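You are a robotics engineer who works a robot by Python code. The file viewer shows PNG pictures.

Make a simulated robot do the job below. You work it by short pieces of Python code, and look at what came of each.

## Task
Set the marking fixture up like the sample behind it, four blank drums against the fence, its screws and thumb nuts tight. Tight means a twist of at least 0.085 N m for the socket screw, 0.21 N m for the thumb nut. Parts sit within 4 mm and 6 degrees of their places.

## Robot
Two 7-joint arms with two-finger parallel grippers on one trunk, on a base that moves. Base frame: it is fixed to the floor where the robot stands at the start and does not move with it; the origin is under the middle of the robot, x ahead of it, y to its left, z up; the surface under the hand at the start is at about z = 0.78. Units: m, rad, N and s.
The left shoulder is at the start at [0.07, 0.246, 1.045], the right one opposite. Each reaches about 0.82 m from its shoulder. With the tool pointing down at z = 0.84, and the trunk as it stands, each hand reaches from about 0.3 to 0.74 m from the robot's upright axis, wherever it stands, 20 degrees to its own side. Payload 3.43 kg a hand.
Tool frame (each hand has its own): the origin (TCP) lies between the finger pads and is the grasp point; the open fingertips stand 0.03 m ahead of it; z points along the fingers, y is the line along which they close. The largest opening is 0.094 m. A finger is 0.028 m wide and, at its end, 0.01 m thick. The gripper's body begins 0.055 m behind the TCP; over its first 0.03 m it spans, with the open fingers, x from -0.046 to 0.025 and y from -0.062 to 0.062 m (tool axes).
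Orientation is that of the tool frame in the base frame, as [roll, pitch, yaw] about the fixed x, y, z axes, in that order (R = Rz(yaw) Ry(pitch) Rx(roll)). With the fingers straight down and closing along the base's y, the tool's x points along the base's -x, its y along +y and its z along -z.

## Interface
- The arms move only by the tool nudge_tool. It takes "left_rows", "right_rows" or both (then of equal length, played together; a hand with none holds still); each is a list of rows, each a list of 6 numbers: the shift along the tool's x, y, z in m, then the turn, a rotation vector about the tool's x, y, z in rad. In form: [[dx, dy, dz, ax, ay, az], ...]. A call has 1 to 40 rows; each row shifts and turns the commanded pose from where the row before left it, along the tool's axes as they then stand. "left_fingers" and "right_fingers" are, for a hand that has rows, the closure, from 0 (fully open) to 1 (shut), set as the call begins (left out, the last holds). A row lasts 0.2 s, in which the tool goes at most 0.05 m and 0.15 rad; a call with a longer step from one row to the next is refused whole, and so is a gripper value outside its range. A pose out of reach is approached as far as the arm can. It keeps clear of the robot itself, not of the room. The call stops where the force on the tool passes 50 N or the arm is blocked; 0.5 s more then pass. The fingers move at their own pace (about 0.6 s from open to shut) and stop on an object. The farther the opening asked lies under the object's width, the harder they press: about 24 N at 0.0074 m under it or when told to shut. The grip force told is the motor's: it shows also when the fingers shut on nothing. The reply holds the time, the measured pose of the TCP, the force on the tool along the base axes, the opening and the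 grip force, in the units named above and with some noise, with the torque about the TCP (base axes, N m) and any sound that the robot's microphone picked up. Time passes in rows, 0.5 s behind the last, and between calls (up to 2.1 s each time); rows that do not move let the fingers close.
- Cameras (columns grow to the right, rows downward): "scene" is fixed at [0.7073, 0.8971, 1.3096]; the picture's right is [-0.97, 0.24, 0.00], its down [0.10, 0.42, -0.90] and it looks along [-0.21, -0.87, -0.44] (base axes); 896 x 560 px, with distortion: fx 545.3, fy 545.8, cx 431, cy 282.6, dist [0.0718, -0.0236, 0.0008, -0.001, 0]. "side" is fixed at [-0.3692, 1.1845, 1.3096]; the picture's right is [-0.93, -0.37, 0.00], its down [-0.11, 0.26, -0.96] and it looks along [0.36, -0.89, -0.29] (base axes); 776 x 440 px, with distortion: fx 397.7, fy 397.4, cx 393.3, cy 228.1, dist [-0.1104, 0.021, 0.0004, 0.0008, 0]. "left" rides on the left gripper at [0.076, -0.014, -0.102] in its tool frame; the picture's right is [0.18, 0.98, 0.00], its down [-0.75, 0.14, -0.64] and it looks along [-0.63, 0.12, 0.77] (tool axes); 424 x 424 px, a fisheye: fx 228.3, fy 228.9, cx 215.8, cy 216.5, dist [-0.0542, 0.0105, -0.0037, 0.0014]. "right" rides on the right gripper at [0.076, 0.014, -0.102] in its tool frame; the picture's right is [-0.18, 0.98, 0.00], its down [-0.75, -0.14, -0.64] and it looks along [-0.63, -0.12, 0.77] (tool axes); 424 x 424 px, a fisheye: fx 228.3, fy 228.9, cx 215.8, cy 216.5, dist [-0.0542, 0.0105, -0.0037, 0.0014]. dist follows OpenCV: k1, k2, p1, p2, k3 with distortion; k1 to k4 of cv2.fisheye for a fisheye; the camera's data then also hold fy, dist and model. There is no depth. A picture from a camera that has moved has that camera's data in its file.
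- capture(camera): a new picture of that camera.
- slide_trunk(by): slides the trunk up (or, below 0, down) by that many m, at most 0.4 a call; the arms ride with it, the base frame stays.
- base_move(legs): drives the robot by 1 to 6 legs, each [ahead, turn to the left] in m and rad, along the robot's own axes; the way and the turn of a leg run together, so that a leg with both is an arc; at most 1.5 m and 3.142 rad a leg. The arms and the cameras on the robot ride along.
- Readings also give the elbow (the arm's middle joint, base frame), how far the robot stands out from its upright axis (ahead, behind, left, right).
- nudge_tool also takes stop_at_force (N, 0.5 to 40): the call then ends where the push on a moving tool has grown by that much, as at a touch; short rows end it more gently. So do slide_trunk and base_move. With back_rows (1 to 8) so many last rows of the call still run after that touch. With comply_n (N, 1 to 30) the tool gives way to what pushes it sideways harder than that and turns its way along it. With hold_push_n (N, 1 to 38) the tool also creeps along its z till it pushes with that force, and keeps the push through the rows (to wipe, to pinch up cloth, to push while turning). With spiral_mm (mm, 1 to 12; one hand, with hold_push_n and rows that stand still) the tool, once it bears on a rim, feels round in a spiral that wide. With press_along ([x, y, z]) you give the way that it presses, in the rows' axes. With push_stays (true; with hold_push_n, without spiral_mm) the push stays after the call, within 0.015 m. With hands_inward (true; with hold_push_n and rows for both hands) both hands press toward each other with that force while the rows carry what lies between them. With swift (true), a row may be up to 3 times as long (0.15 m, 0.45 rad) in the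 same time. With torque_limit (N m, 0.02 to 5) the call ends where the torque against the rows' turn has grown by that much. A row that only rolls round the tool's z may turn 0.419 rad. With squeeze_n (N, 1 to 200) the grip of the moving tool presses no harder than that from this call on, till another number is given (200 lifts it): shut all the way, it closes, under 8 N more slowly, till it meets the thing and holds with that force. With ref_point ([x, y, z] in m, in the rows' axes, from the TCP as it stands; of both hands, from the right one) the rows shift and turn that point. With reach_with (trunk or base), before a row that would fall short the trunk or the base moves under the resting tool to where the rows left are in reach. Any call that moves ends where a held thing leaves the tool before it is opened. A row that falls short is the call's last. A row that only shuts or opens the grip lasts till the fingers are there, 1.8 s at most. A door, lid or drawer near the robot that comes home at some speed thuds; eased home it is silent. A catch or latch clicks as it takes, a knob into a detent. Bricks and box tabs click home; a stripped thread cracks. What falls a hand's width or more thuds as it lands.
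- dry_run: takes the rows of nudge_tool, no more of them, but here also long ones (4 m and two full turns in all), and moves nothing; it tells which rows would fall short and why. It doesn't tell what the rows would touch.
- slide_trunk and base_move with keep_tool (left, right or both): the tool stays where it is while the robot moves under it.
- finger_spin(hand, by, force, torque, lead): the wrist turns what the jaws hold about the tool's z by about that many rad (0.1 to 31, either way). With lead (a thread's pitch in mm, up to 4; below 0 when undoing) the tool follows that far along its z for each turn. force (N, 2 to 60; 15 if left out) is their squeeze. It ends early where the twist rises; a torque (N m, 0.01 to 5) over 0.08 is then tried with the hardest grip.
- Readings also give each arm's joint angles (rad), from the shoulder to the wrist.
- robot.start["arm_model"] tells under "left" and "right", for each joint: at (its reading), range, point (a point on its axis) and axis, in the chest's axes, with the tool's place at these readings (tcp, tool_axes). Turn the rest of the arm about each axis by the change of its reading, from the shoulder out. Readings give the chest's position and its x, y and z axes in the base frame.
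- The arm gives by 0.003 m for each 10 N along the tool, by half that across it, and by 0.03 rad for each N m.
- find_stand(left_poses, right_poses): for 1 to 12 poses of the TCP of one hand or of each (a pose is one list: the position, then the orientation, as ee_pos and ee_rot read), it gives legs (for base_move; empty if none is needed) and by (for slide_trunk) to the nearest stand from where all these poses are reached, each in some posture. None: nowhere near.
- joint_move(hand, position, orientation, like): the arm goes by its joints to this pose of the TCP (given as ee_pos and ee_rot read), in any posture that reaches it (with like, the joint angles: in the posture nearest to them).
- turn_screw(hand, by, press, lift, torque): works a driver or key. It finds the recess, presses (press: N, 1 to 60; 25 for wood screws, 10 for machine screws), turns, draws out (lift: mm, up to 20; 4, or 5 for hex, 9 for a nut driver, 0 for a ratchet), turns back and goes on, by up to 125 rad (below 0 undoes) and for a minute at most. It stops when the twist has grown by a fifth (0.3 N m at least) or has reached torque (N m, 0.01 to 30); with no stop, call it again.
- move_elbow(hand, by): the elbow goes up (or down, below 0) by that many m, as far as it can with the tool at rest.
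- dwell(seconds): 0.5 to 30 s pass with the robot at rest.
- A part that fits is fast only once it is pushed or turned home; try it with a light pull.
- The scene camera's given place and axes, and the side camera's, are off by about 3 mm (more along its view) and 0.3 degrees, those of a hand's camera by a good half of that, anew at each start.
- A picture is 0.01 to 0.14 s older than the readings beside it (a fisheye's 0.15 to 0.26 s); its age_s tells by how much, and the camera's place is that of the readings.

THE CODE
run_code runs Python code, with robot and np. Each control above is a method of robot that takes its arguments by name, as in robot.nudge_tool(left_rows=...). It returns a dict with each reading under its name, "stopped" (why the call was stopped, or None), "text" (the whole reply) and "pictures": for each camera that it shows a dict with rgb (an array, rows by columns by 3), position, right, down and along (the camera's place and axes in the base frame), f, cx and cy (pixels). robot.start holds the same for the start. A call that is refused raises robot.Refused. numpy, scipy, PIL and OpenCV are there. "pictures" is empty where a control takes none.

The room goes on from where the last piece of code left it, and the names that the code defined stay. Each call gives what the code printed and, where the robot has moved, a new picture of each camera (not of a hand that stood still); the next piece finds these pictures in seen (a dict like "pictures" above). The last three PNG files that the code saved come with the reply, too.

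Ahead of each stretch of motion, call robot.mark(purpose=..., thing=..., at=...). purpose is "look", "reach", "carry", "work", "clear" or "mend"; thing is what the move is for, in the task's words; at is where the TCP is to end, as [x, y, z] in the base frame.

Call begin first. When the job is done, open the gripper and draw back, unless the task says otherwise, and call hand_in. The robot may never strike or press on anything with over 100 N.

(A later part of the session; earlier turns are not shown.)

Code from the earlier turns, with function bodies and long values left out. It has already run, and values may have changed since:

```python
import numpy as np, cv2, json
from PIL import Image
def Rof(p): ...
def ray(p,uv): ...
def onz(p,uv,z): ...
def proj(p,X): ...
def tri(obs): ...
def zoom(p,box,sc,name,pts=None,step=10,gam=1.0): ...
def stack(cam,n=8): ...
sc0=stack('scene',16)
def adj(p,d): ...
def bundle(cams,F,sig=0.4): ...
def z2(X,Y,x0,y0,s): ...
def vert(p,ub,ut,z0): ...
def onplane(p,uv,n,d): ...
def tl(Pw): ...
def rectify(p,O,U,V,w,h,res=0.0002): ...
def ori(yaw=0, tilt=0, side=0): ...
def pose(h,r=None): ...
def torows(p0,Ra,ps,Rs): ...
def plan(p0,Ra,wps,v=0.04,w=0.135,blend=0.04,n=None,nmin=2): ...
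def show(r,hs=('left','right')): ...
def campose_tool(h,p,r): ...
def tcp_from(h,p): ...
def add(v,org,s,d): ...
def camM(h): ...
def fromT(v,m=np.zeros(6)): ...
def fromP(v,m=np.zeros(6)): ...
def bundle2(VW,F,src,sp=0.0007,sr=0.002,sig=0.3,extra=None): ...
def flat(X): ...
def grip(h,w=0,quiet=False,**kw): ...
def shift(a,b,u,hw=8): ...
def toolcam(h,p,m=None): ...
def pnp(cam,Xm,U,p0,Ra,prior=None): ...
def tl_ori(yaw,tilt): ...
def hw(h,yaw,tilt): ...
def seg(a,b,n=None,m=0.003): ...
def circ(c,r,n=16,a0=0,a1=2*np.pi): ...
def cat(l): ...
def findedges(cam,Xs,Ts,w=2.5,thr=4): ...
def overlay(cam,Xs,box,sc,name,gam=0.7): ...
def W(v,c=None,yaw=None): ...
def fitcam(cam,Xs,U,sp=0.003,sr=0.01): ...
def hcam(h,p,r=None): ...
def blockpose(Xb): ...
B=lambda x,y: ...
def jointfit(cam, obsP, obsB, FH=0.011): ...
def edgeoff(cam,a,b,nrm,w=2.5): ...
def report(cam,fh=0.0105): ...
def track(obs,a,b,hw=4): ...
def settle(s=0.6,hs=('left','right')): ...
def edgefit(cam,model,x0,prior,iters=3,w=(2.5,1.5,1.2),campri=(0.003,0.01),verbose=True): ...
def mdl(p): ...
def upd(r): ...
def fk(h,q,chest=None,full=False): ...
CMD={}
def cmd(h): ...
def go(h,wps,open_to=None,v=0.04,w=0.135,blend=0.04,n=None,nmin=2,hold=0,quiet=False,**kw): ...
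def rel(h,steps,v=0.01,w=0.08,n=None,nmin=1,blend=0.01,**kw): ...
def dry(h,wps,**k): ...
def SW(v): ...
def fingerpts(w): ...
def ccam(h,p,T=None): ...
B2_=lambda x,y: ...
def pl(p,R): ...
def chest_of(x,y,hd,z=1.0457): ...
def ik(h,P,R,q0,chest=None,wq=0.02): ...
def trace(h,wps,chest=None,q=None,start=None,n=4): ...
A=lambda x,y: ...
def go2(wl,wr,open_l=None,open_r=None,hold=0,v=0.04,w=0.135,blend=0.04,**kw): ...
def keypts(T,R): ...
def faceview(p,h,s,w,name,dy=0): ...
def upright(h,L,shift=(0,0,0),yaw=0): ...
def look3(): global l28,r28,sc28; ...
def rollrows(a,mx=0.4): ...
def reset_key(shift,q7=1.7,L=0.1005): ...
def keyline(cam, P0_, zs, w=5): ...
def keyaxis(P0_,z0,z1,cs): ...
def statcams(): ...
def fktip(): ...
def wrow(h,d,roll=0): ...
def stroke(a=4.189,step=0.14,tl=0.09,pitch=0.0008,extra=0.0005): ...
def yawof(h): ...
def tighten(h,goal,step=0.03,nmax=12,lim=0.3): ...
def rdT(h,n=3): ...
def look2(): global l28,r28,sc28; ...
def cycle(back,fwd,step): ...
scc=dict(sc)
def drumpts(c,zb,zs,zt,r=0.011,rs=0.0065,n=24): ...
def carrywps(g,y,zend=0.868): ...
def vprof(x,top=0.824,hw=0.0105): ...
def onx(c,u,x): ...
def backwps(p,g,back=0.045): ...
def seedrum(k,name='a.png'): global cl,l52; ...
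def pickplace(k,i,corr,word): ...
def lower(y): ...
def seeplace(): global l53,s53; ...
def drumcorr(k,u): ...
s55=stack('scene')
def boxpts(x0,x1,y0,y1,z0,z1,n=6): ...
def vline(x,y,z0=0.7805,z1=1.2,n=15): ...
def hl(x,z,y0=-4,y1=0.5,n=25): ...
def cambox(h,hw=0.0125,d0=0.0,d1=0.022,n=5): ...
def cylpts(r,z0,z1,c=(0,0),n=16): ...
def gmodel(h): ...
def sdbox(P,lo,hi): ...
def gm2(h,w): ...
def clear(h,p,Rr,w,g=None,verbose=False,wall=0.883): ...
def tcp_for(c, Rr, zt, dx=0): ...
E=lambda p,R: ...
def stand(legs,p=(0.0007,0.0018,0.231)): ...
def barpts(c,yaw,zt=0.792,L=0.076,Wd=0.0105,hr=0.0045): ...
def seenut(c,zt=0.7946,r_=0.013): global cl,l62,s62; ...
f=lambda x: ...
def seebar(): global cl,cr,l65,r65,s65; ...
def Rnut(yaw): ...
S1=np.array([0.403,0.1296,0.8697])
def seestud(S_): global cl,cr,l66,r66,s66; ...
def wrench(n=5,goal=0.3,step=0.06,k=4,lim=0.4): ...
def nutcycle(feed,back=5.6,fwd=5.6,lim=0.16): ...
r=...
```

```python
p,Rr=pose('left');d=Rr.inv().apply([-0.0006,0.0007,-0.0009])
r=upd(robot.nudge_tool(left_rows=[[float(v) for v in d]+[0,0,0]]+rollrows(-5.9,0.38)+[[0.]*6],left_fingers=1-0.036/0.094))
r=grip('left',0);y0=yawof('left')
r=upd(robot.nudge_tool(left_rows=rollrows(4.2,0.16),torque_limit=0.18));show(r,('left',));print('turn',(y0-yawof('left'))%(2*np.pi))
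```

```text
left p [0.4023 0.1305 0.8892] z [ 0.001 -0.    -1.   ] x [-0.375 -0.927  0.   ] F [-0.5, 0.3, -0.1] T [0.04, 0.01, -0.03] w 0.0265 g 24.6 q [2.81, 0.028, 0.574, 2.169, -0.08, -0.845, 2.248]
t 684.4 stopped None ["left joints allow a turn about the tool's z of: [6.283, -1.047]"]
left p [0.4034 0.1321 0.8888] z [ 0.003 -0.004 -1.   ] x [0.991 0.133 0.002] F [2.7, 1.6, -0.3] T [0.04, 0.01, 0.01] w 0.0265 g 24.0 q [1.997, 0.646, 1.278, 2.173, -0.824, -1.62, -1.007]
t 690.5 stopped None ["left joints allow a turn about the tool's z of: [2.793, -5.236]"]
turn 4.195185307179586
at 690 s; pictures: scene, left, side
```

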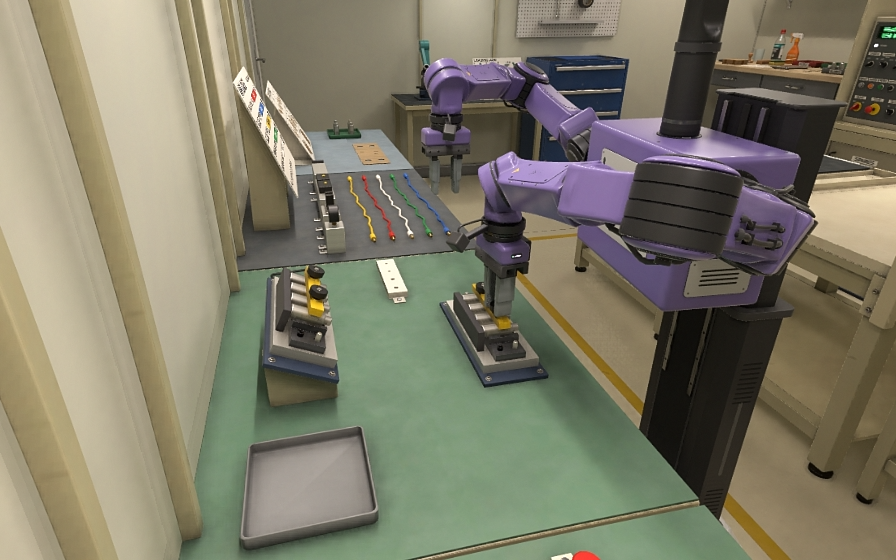

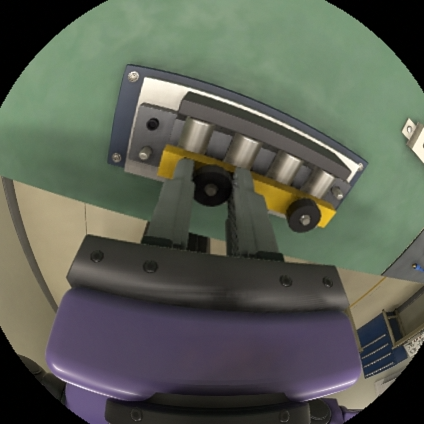

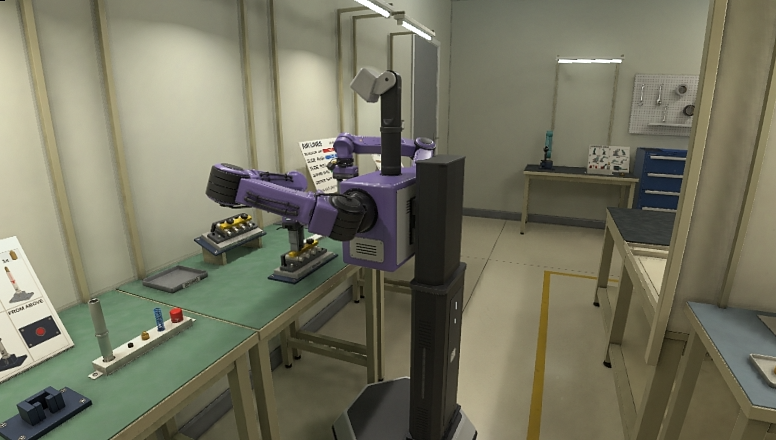

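```python
r=wrench(4,goal=0.33,step=0.125,k=4)
```

```text
0 turn 0.499 [0.4034, 0.1319, 0.8887] T [-0.04, 0.04, 0.11] F [2.7, 1.3, 2.6] w 0.0265 q7 -1.461 None []
1 turn 0.991 [0.4033, 0.1317, 0.8886] T [0.01, -0.03, 0.13] F [2.0, -1.0, -0.7] w 0.0265 q7 -1.902 None []
2 turn 1.498 [0.4028, 0.1308, 0.888] T [0.02, 0.13, 0.21] F [2.5, -0.2, 0.1] w 0.0265 q7 -2.36 None []
3 turn 1.999 [0.4026, 0.1308, 0.8879] T [-0.14, -0.09, 0.13] F [-1.2, 1.6, -0.6] w 0.0265 q7 -2.81 None []
at 696 s; pictures: scene, left, side
```

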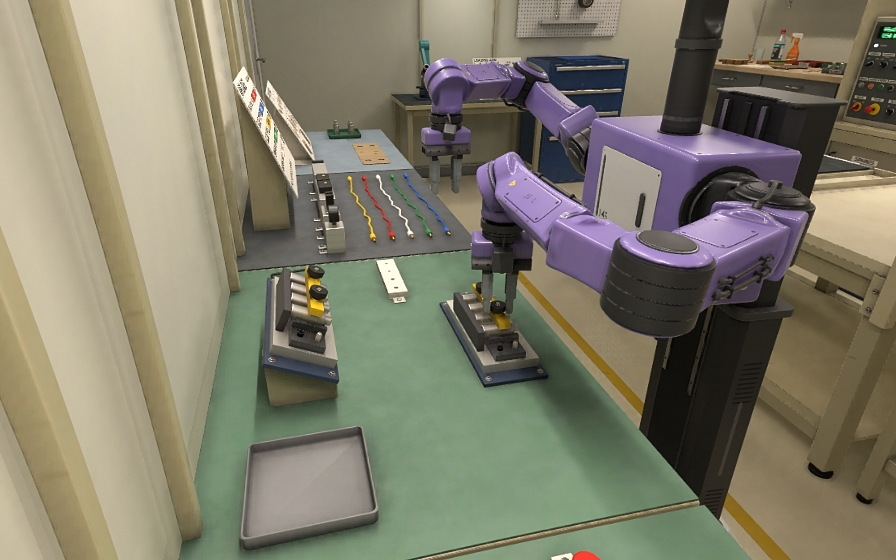

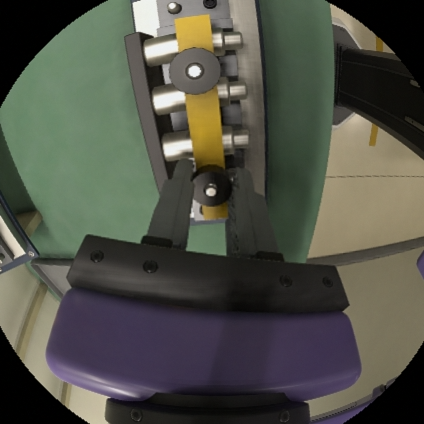

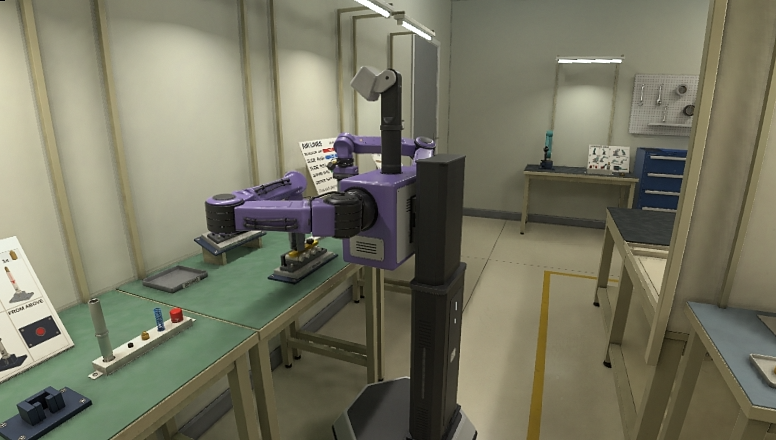

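```python
r=upd(robot.nudge_tool(left_rows=[[0,0,0.0005,0,0,0]]+rollrows(-3.14,0.38)+[[0.]*6],left_fingers=1-0.036/0.094))
r=grip('left',0)
r=wrench(8,goal=0.33)
```

```text
left p [0.4026 0.1306 0.8882] z [-0.002  0.001 -1.   ] x [0.294 0.956 0.   ] F [-2.1, -2.4, 0.7] T [0.03, 0.03, 0.02] w 0.0264 g 24.0 q [2.217, 0.56, 1.061, 2.168, -0.77, -1.4, -0.017]
t 699.9 stopped None ["left joints allow a turn about the tool's z of: [3.84, -4.189]"]
0 turn 0.225 [0.4024, 0.1307, 0.8881] T [0.06, -0.02, 0.32] F [-0.5, -0.2, 2.6] w 0.0264 q7 -0.201 None []
1 turn 0.469 [0.4024, 0.1308, 0.8881] T [-0.02, 0.0, 0.34] F [-2.8, -0.1, 0.2] w 0.0264 q7 -0.421 None []
at 703 s; pictures: scene, left, side
```

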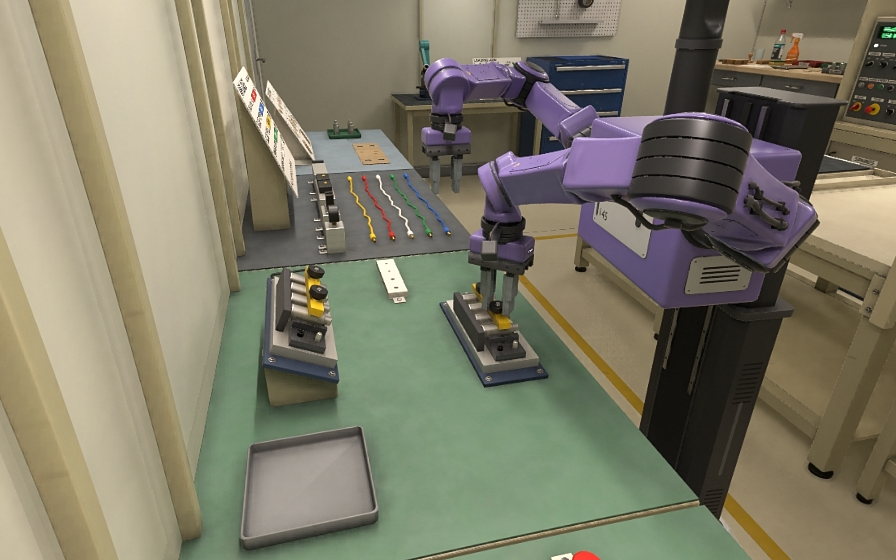

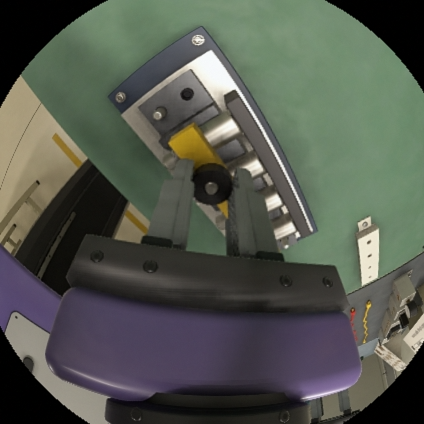

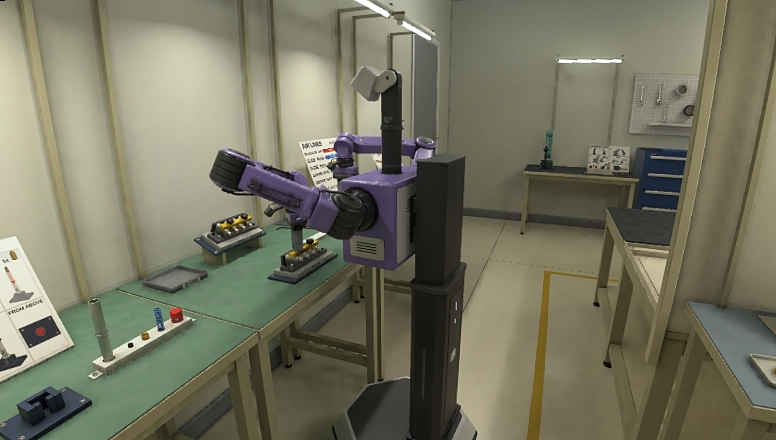

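```python
robot.mark(purpose='clear',thing='left thumb nut',at=[0.40,0.30,1.02])
r=grip('left',0.045)
CMD.pop('left',None);p,Rr=pose('left')
r=go('left',[(p+[0,0,0.06],Rr),(np.array([0.39,0.22,1.0]),ori(-115)),(np.array([0.37,0.33,1.02]),ori(-90))],open_to=0.07,hold=2,blend=0.03)
s70=stack('scene',12);scc['rgb']=s70['rgb'];l70=stack('left');sd70=stack('side',12)
zoom(scc,(432,270,560,392),7,'a.png',gam=0.7);zoom(scc,(245,255,350,392),7,'b.png',gam=0.7);zoom(l70,(130,130,330,260),5,'c.png',gam=0.7)
```

```text
left p [0.4032 0.1311 0.8881] z [ 0.001 -0.004 -1.   ] x [ 0.702  0.712 -0.002] F [-0.4, -1.0, 0.2] T [0.01, 0.0, -0.04] w 0.0453 g 0.0 q [2.124, 0.6, 1.145, 2.169, -0.805, -1.485, -0.433]
t 703.8 stopped None ["left joints allow a turn about the tool's z of: [3.316, -4.712]"]
left p [0.3706 0.3309 1.0198] z [ 0.001 -0.    -1.   ] x [ 0.002  1.    -0.   ] F [-0.1, 0.0, 0.3] T [0.02, 0.03, 0.02] w 0.0704 g 0.0 q [2.674, 1.363, 1.007, 2.349, -0.244, -2.257, 0.29]
t 706.4 stopped None ["left joints allow a turn about the tool's z of: [3.491, -2.793]"]
at 706 s; pictures: scene, left, side, a.png, b.png, c.png
```

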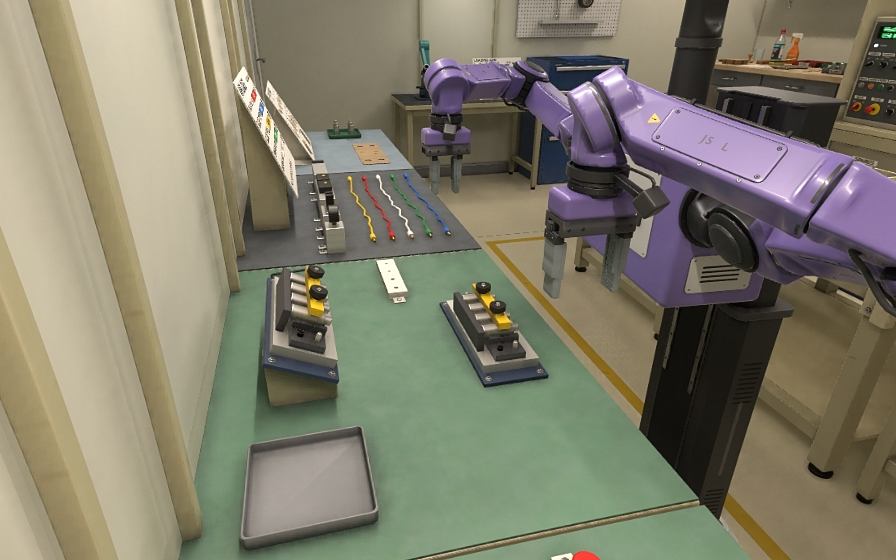

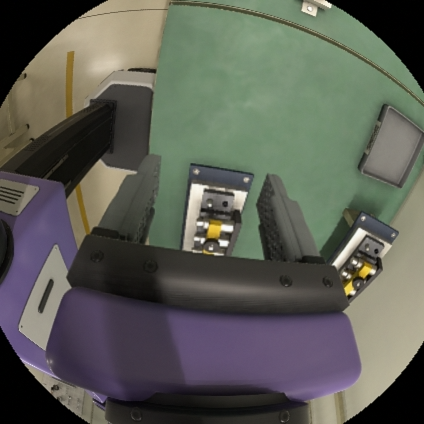

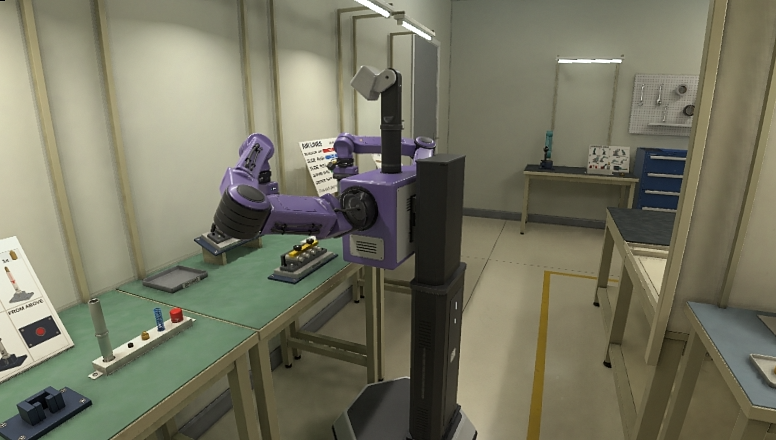

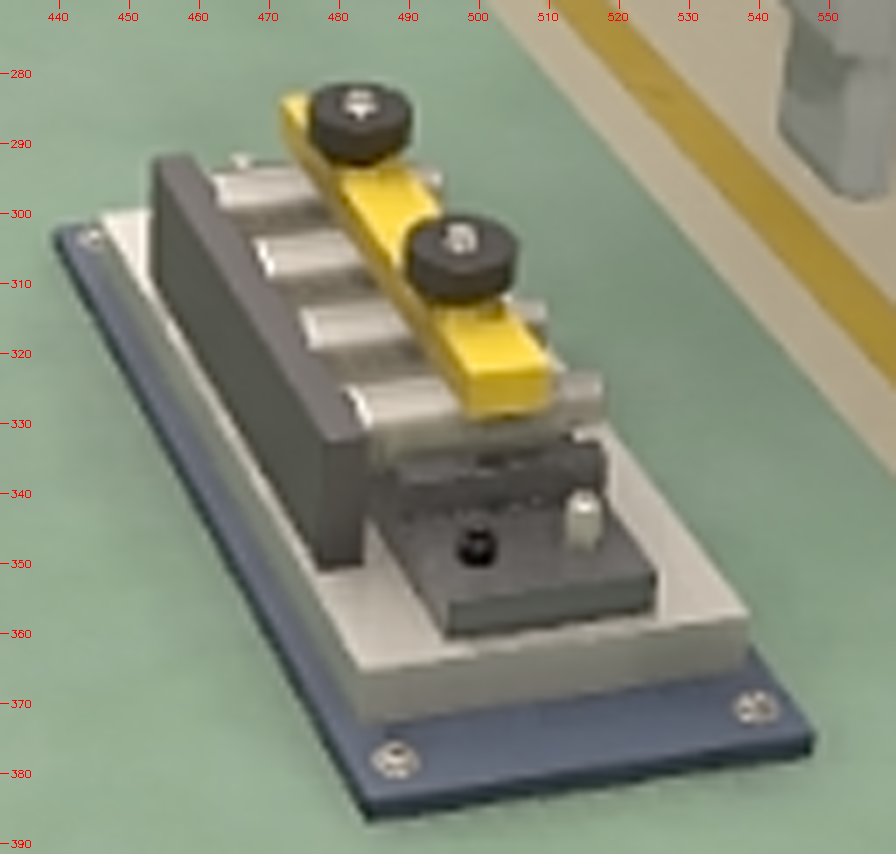

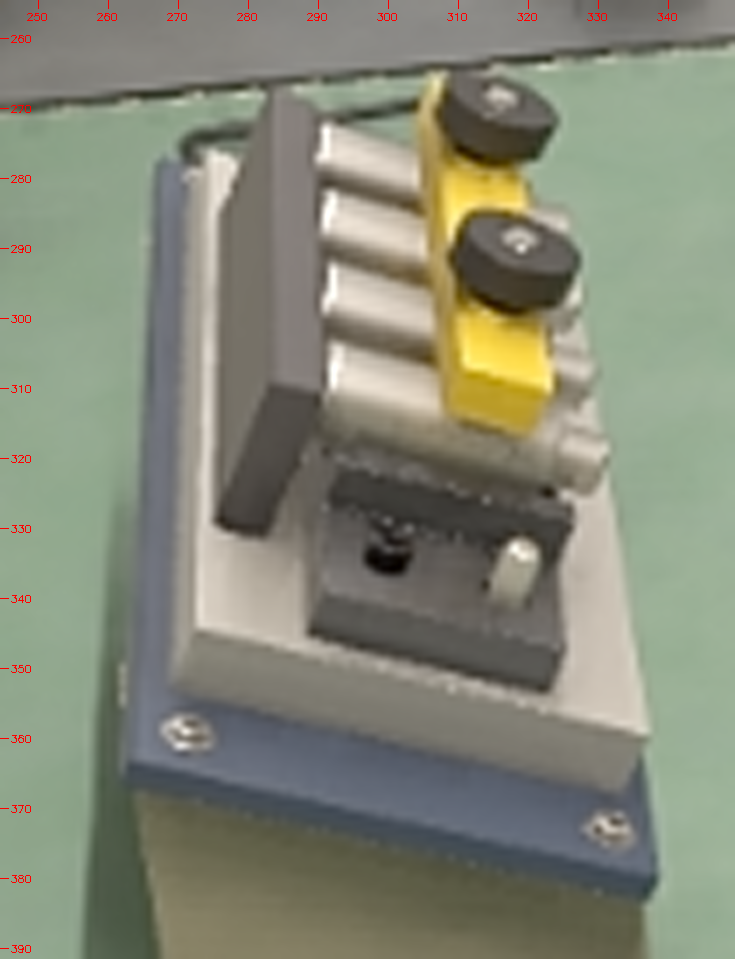

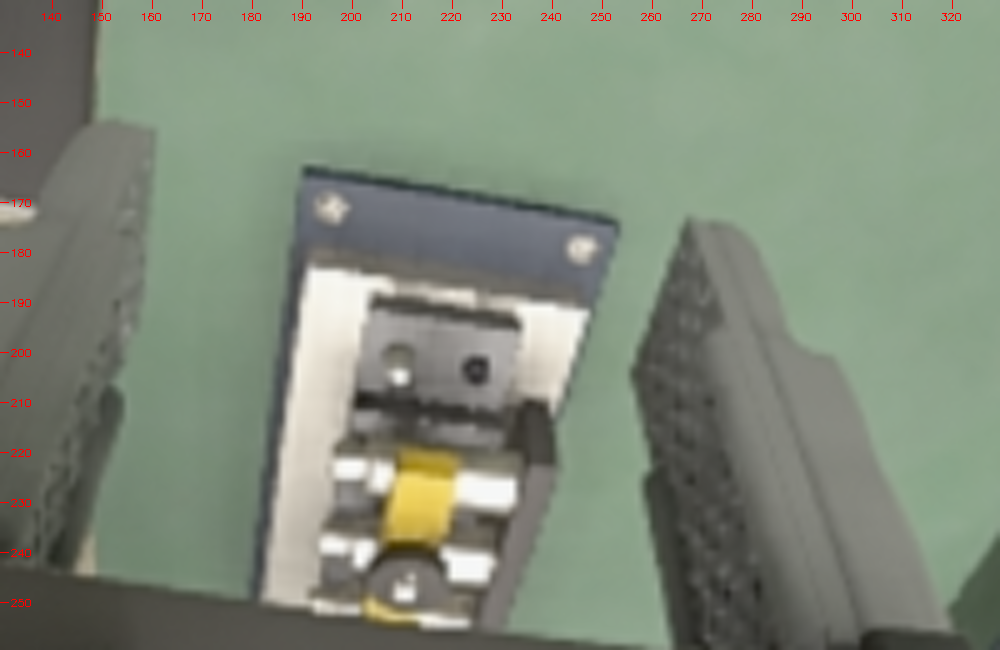

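```python
def circ_(r,c,ax='z',n=12):
    a=np.linspace(0,2*np.pi,n,endpoint=False)
    return np.array(c)+(np.c_[r*np.cos(a),r*np.sin(a),0*a] if ax=='z' else np.c_[0*a,r*np.cos(a),r*np.sin(a)])
mod=np.vstack([circ_(0.003,[-0.013,0.093,0.0245]),circ_(0.004,[0.013,0.093,0.0163]),circ_(0.0135,[0,0.038,0.065]),circ_(0.0135,[0,-0.038,0.065])]+[circ_(0.0062,[-0.0305,y,0.030],'x') for y in(-0.057,-0.019,0.019,0.057)]+[[[s*0.01,0.075,0.051] for s in(1,-1)]])
zoom(scc,(455,275,535,362),11,'a.png',gam=0.7,pts=proj(scc,W(mod)));zoom(scc,(280,258,345,355),11,'b.png',gam=0.7,pts=proj(scc,SW(mod)))
a=sc0['rgb'].astype(np.float32);b=s70['rgb'];d=np.abs(a*b.mean()/a.mean()-b).mean(2)
Image.fromarray(np.vstack([a.clip(0,255).astype(np.uint8),np.repeat((d*4).clip(0,255).astype(np.uint8)[...,None],3,2)])).save('c.png')
print([shift(s55['rgb'],s70['rgb'],u,hw=3) for u in[(463,296),(469,305),(476,315),(483,327)]] if True else '')
```

```text
Traceback (most recent call last):
  File "code164", line 8, in <module>
    print([shift(s55['rgb'],s70['rgb'],u,hw=3) for u in[(463,296),(469,305),(476,315),(483,327)]] if True else '')
           ~~~~~^^^^^^^^^^^^^^^^^^^^^^^^^^^^^^
  File "code16", line 5, in shift
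    A=a['rgb'].mean(2).astype(np.float32);B=b['rgb'].mean(2).astype(np.float32)
      ~^^^^^^^
IndexError: only integers, slices (`:`), ellipsis (`...`), numpy.newaxis (`None`) and integer or boolean arrays are valid indices
at 706 s; pictures: a.png, b.png, c.png
```

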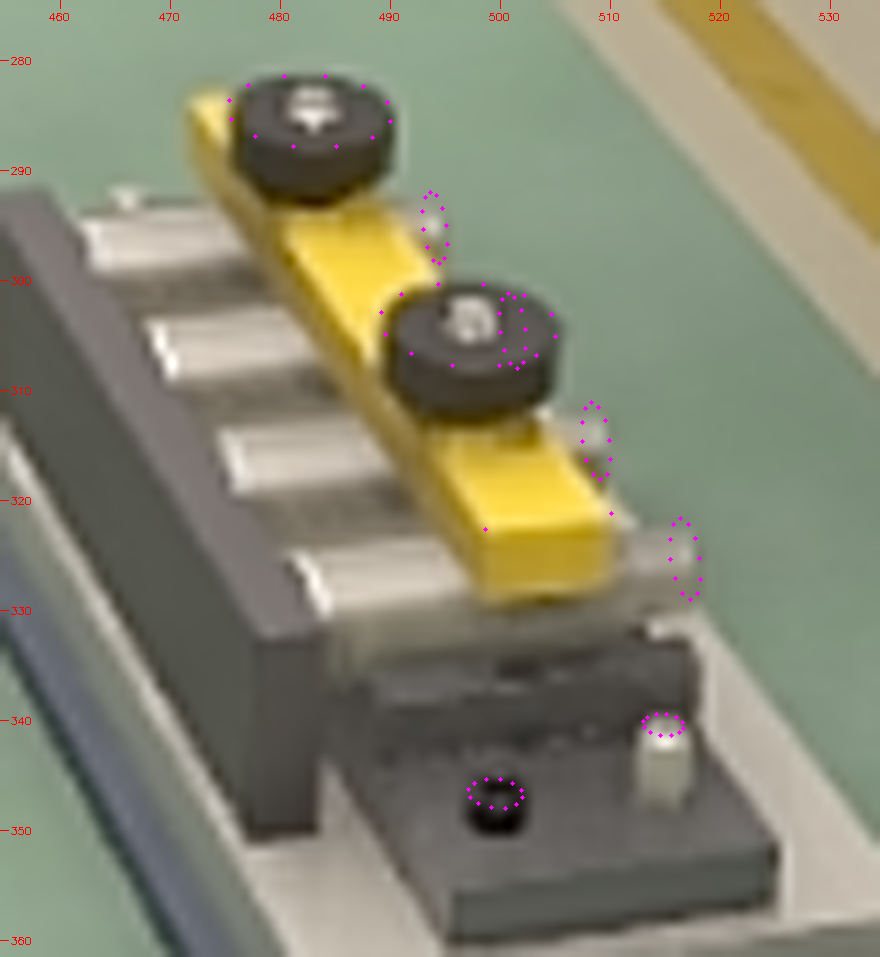

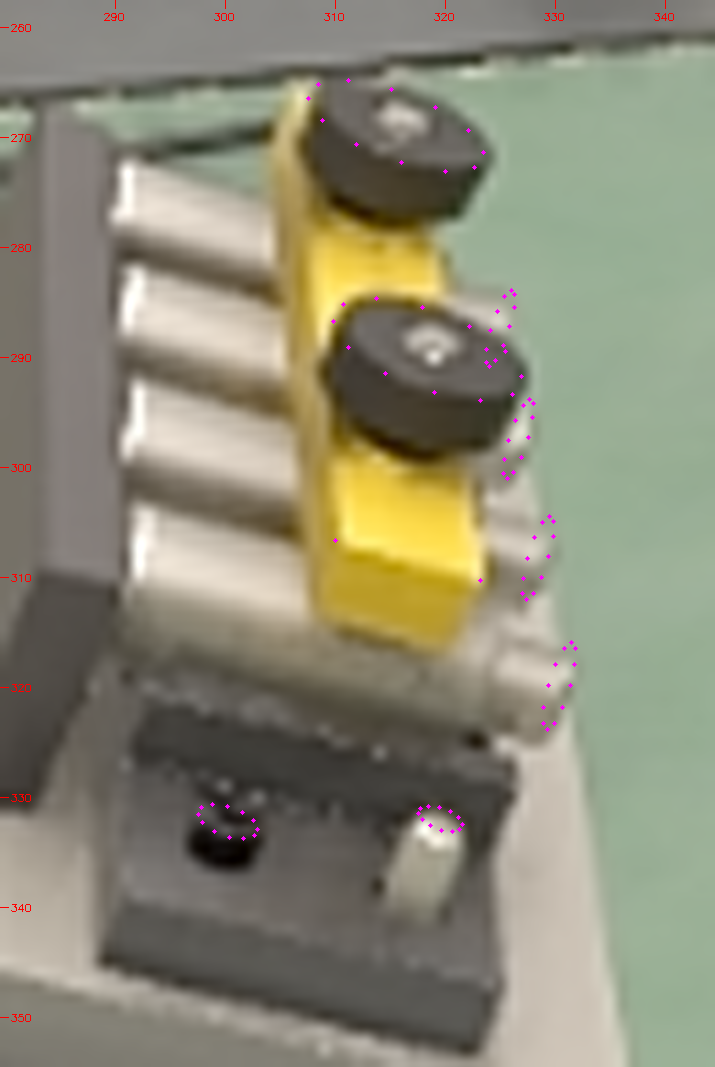

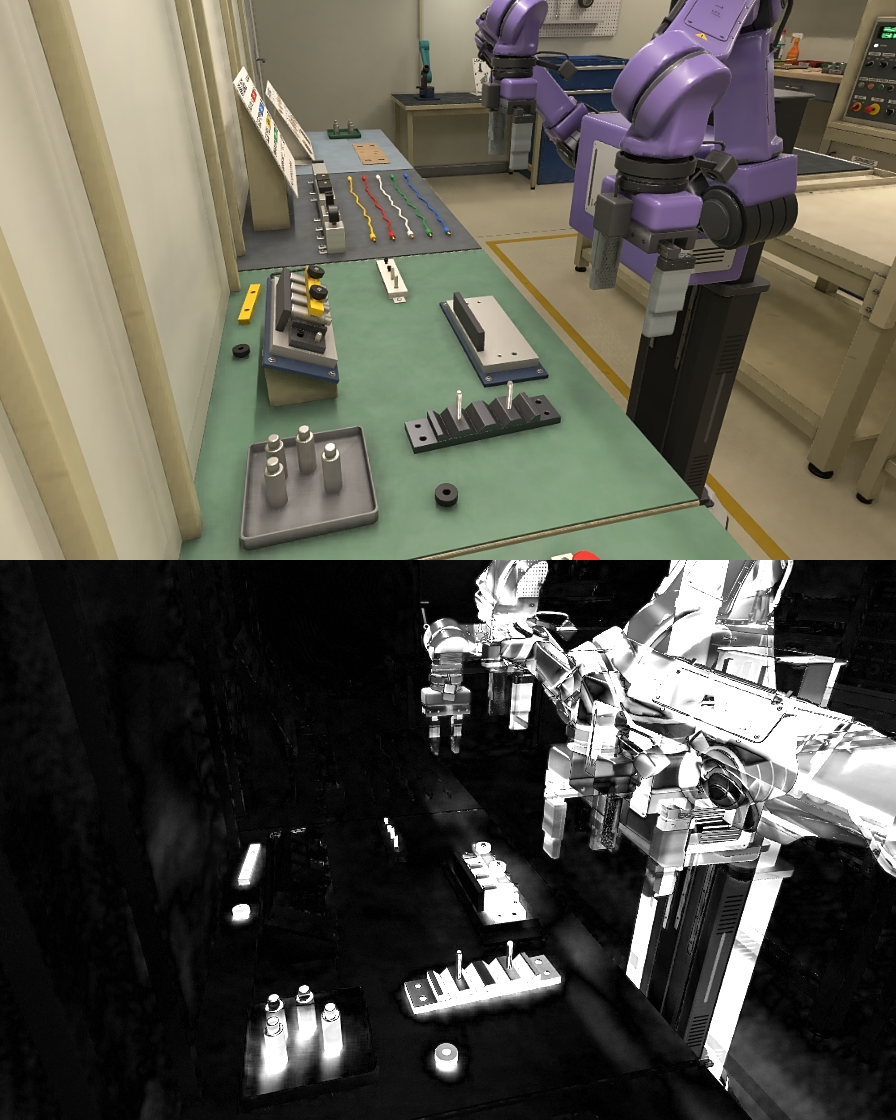

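Request:
hand_in()

```text
Handed in.
```

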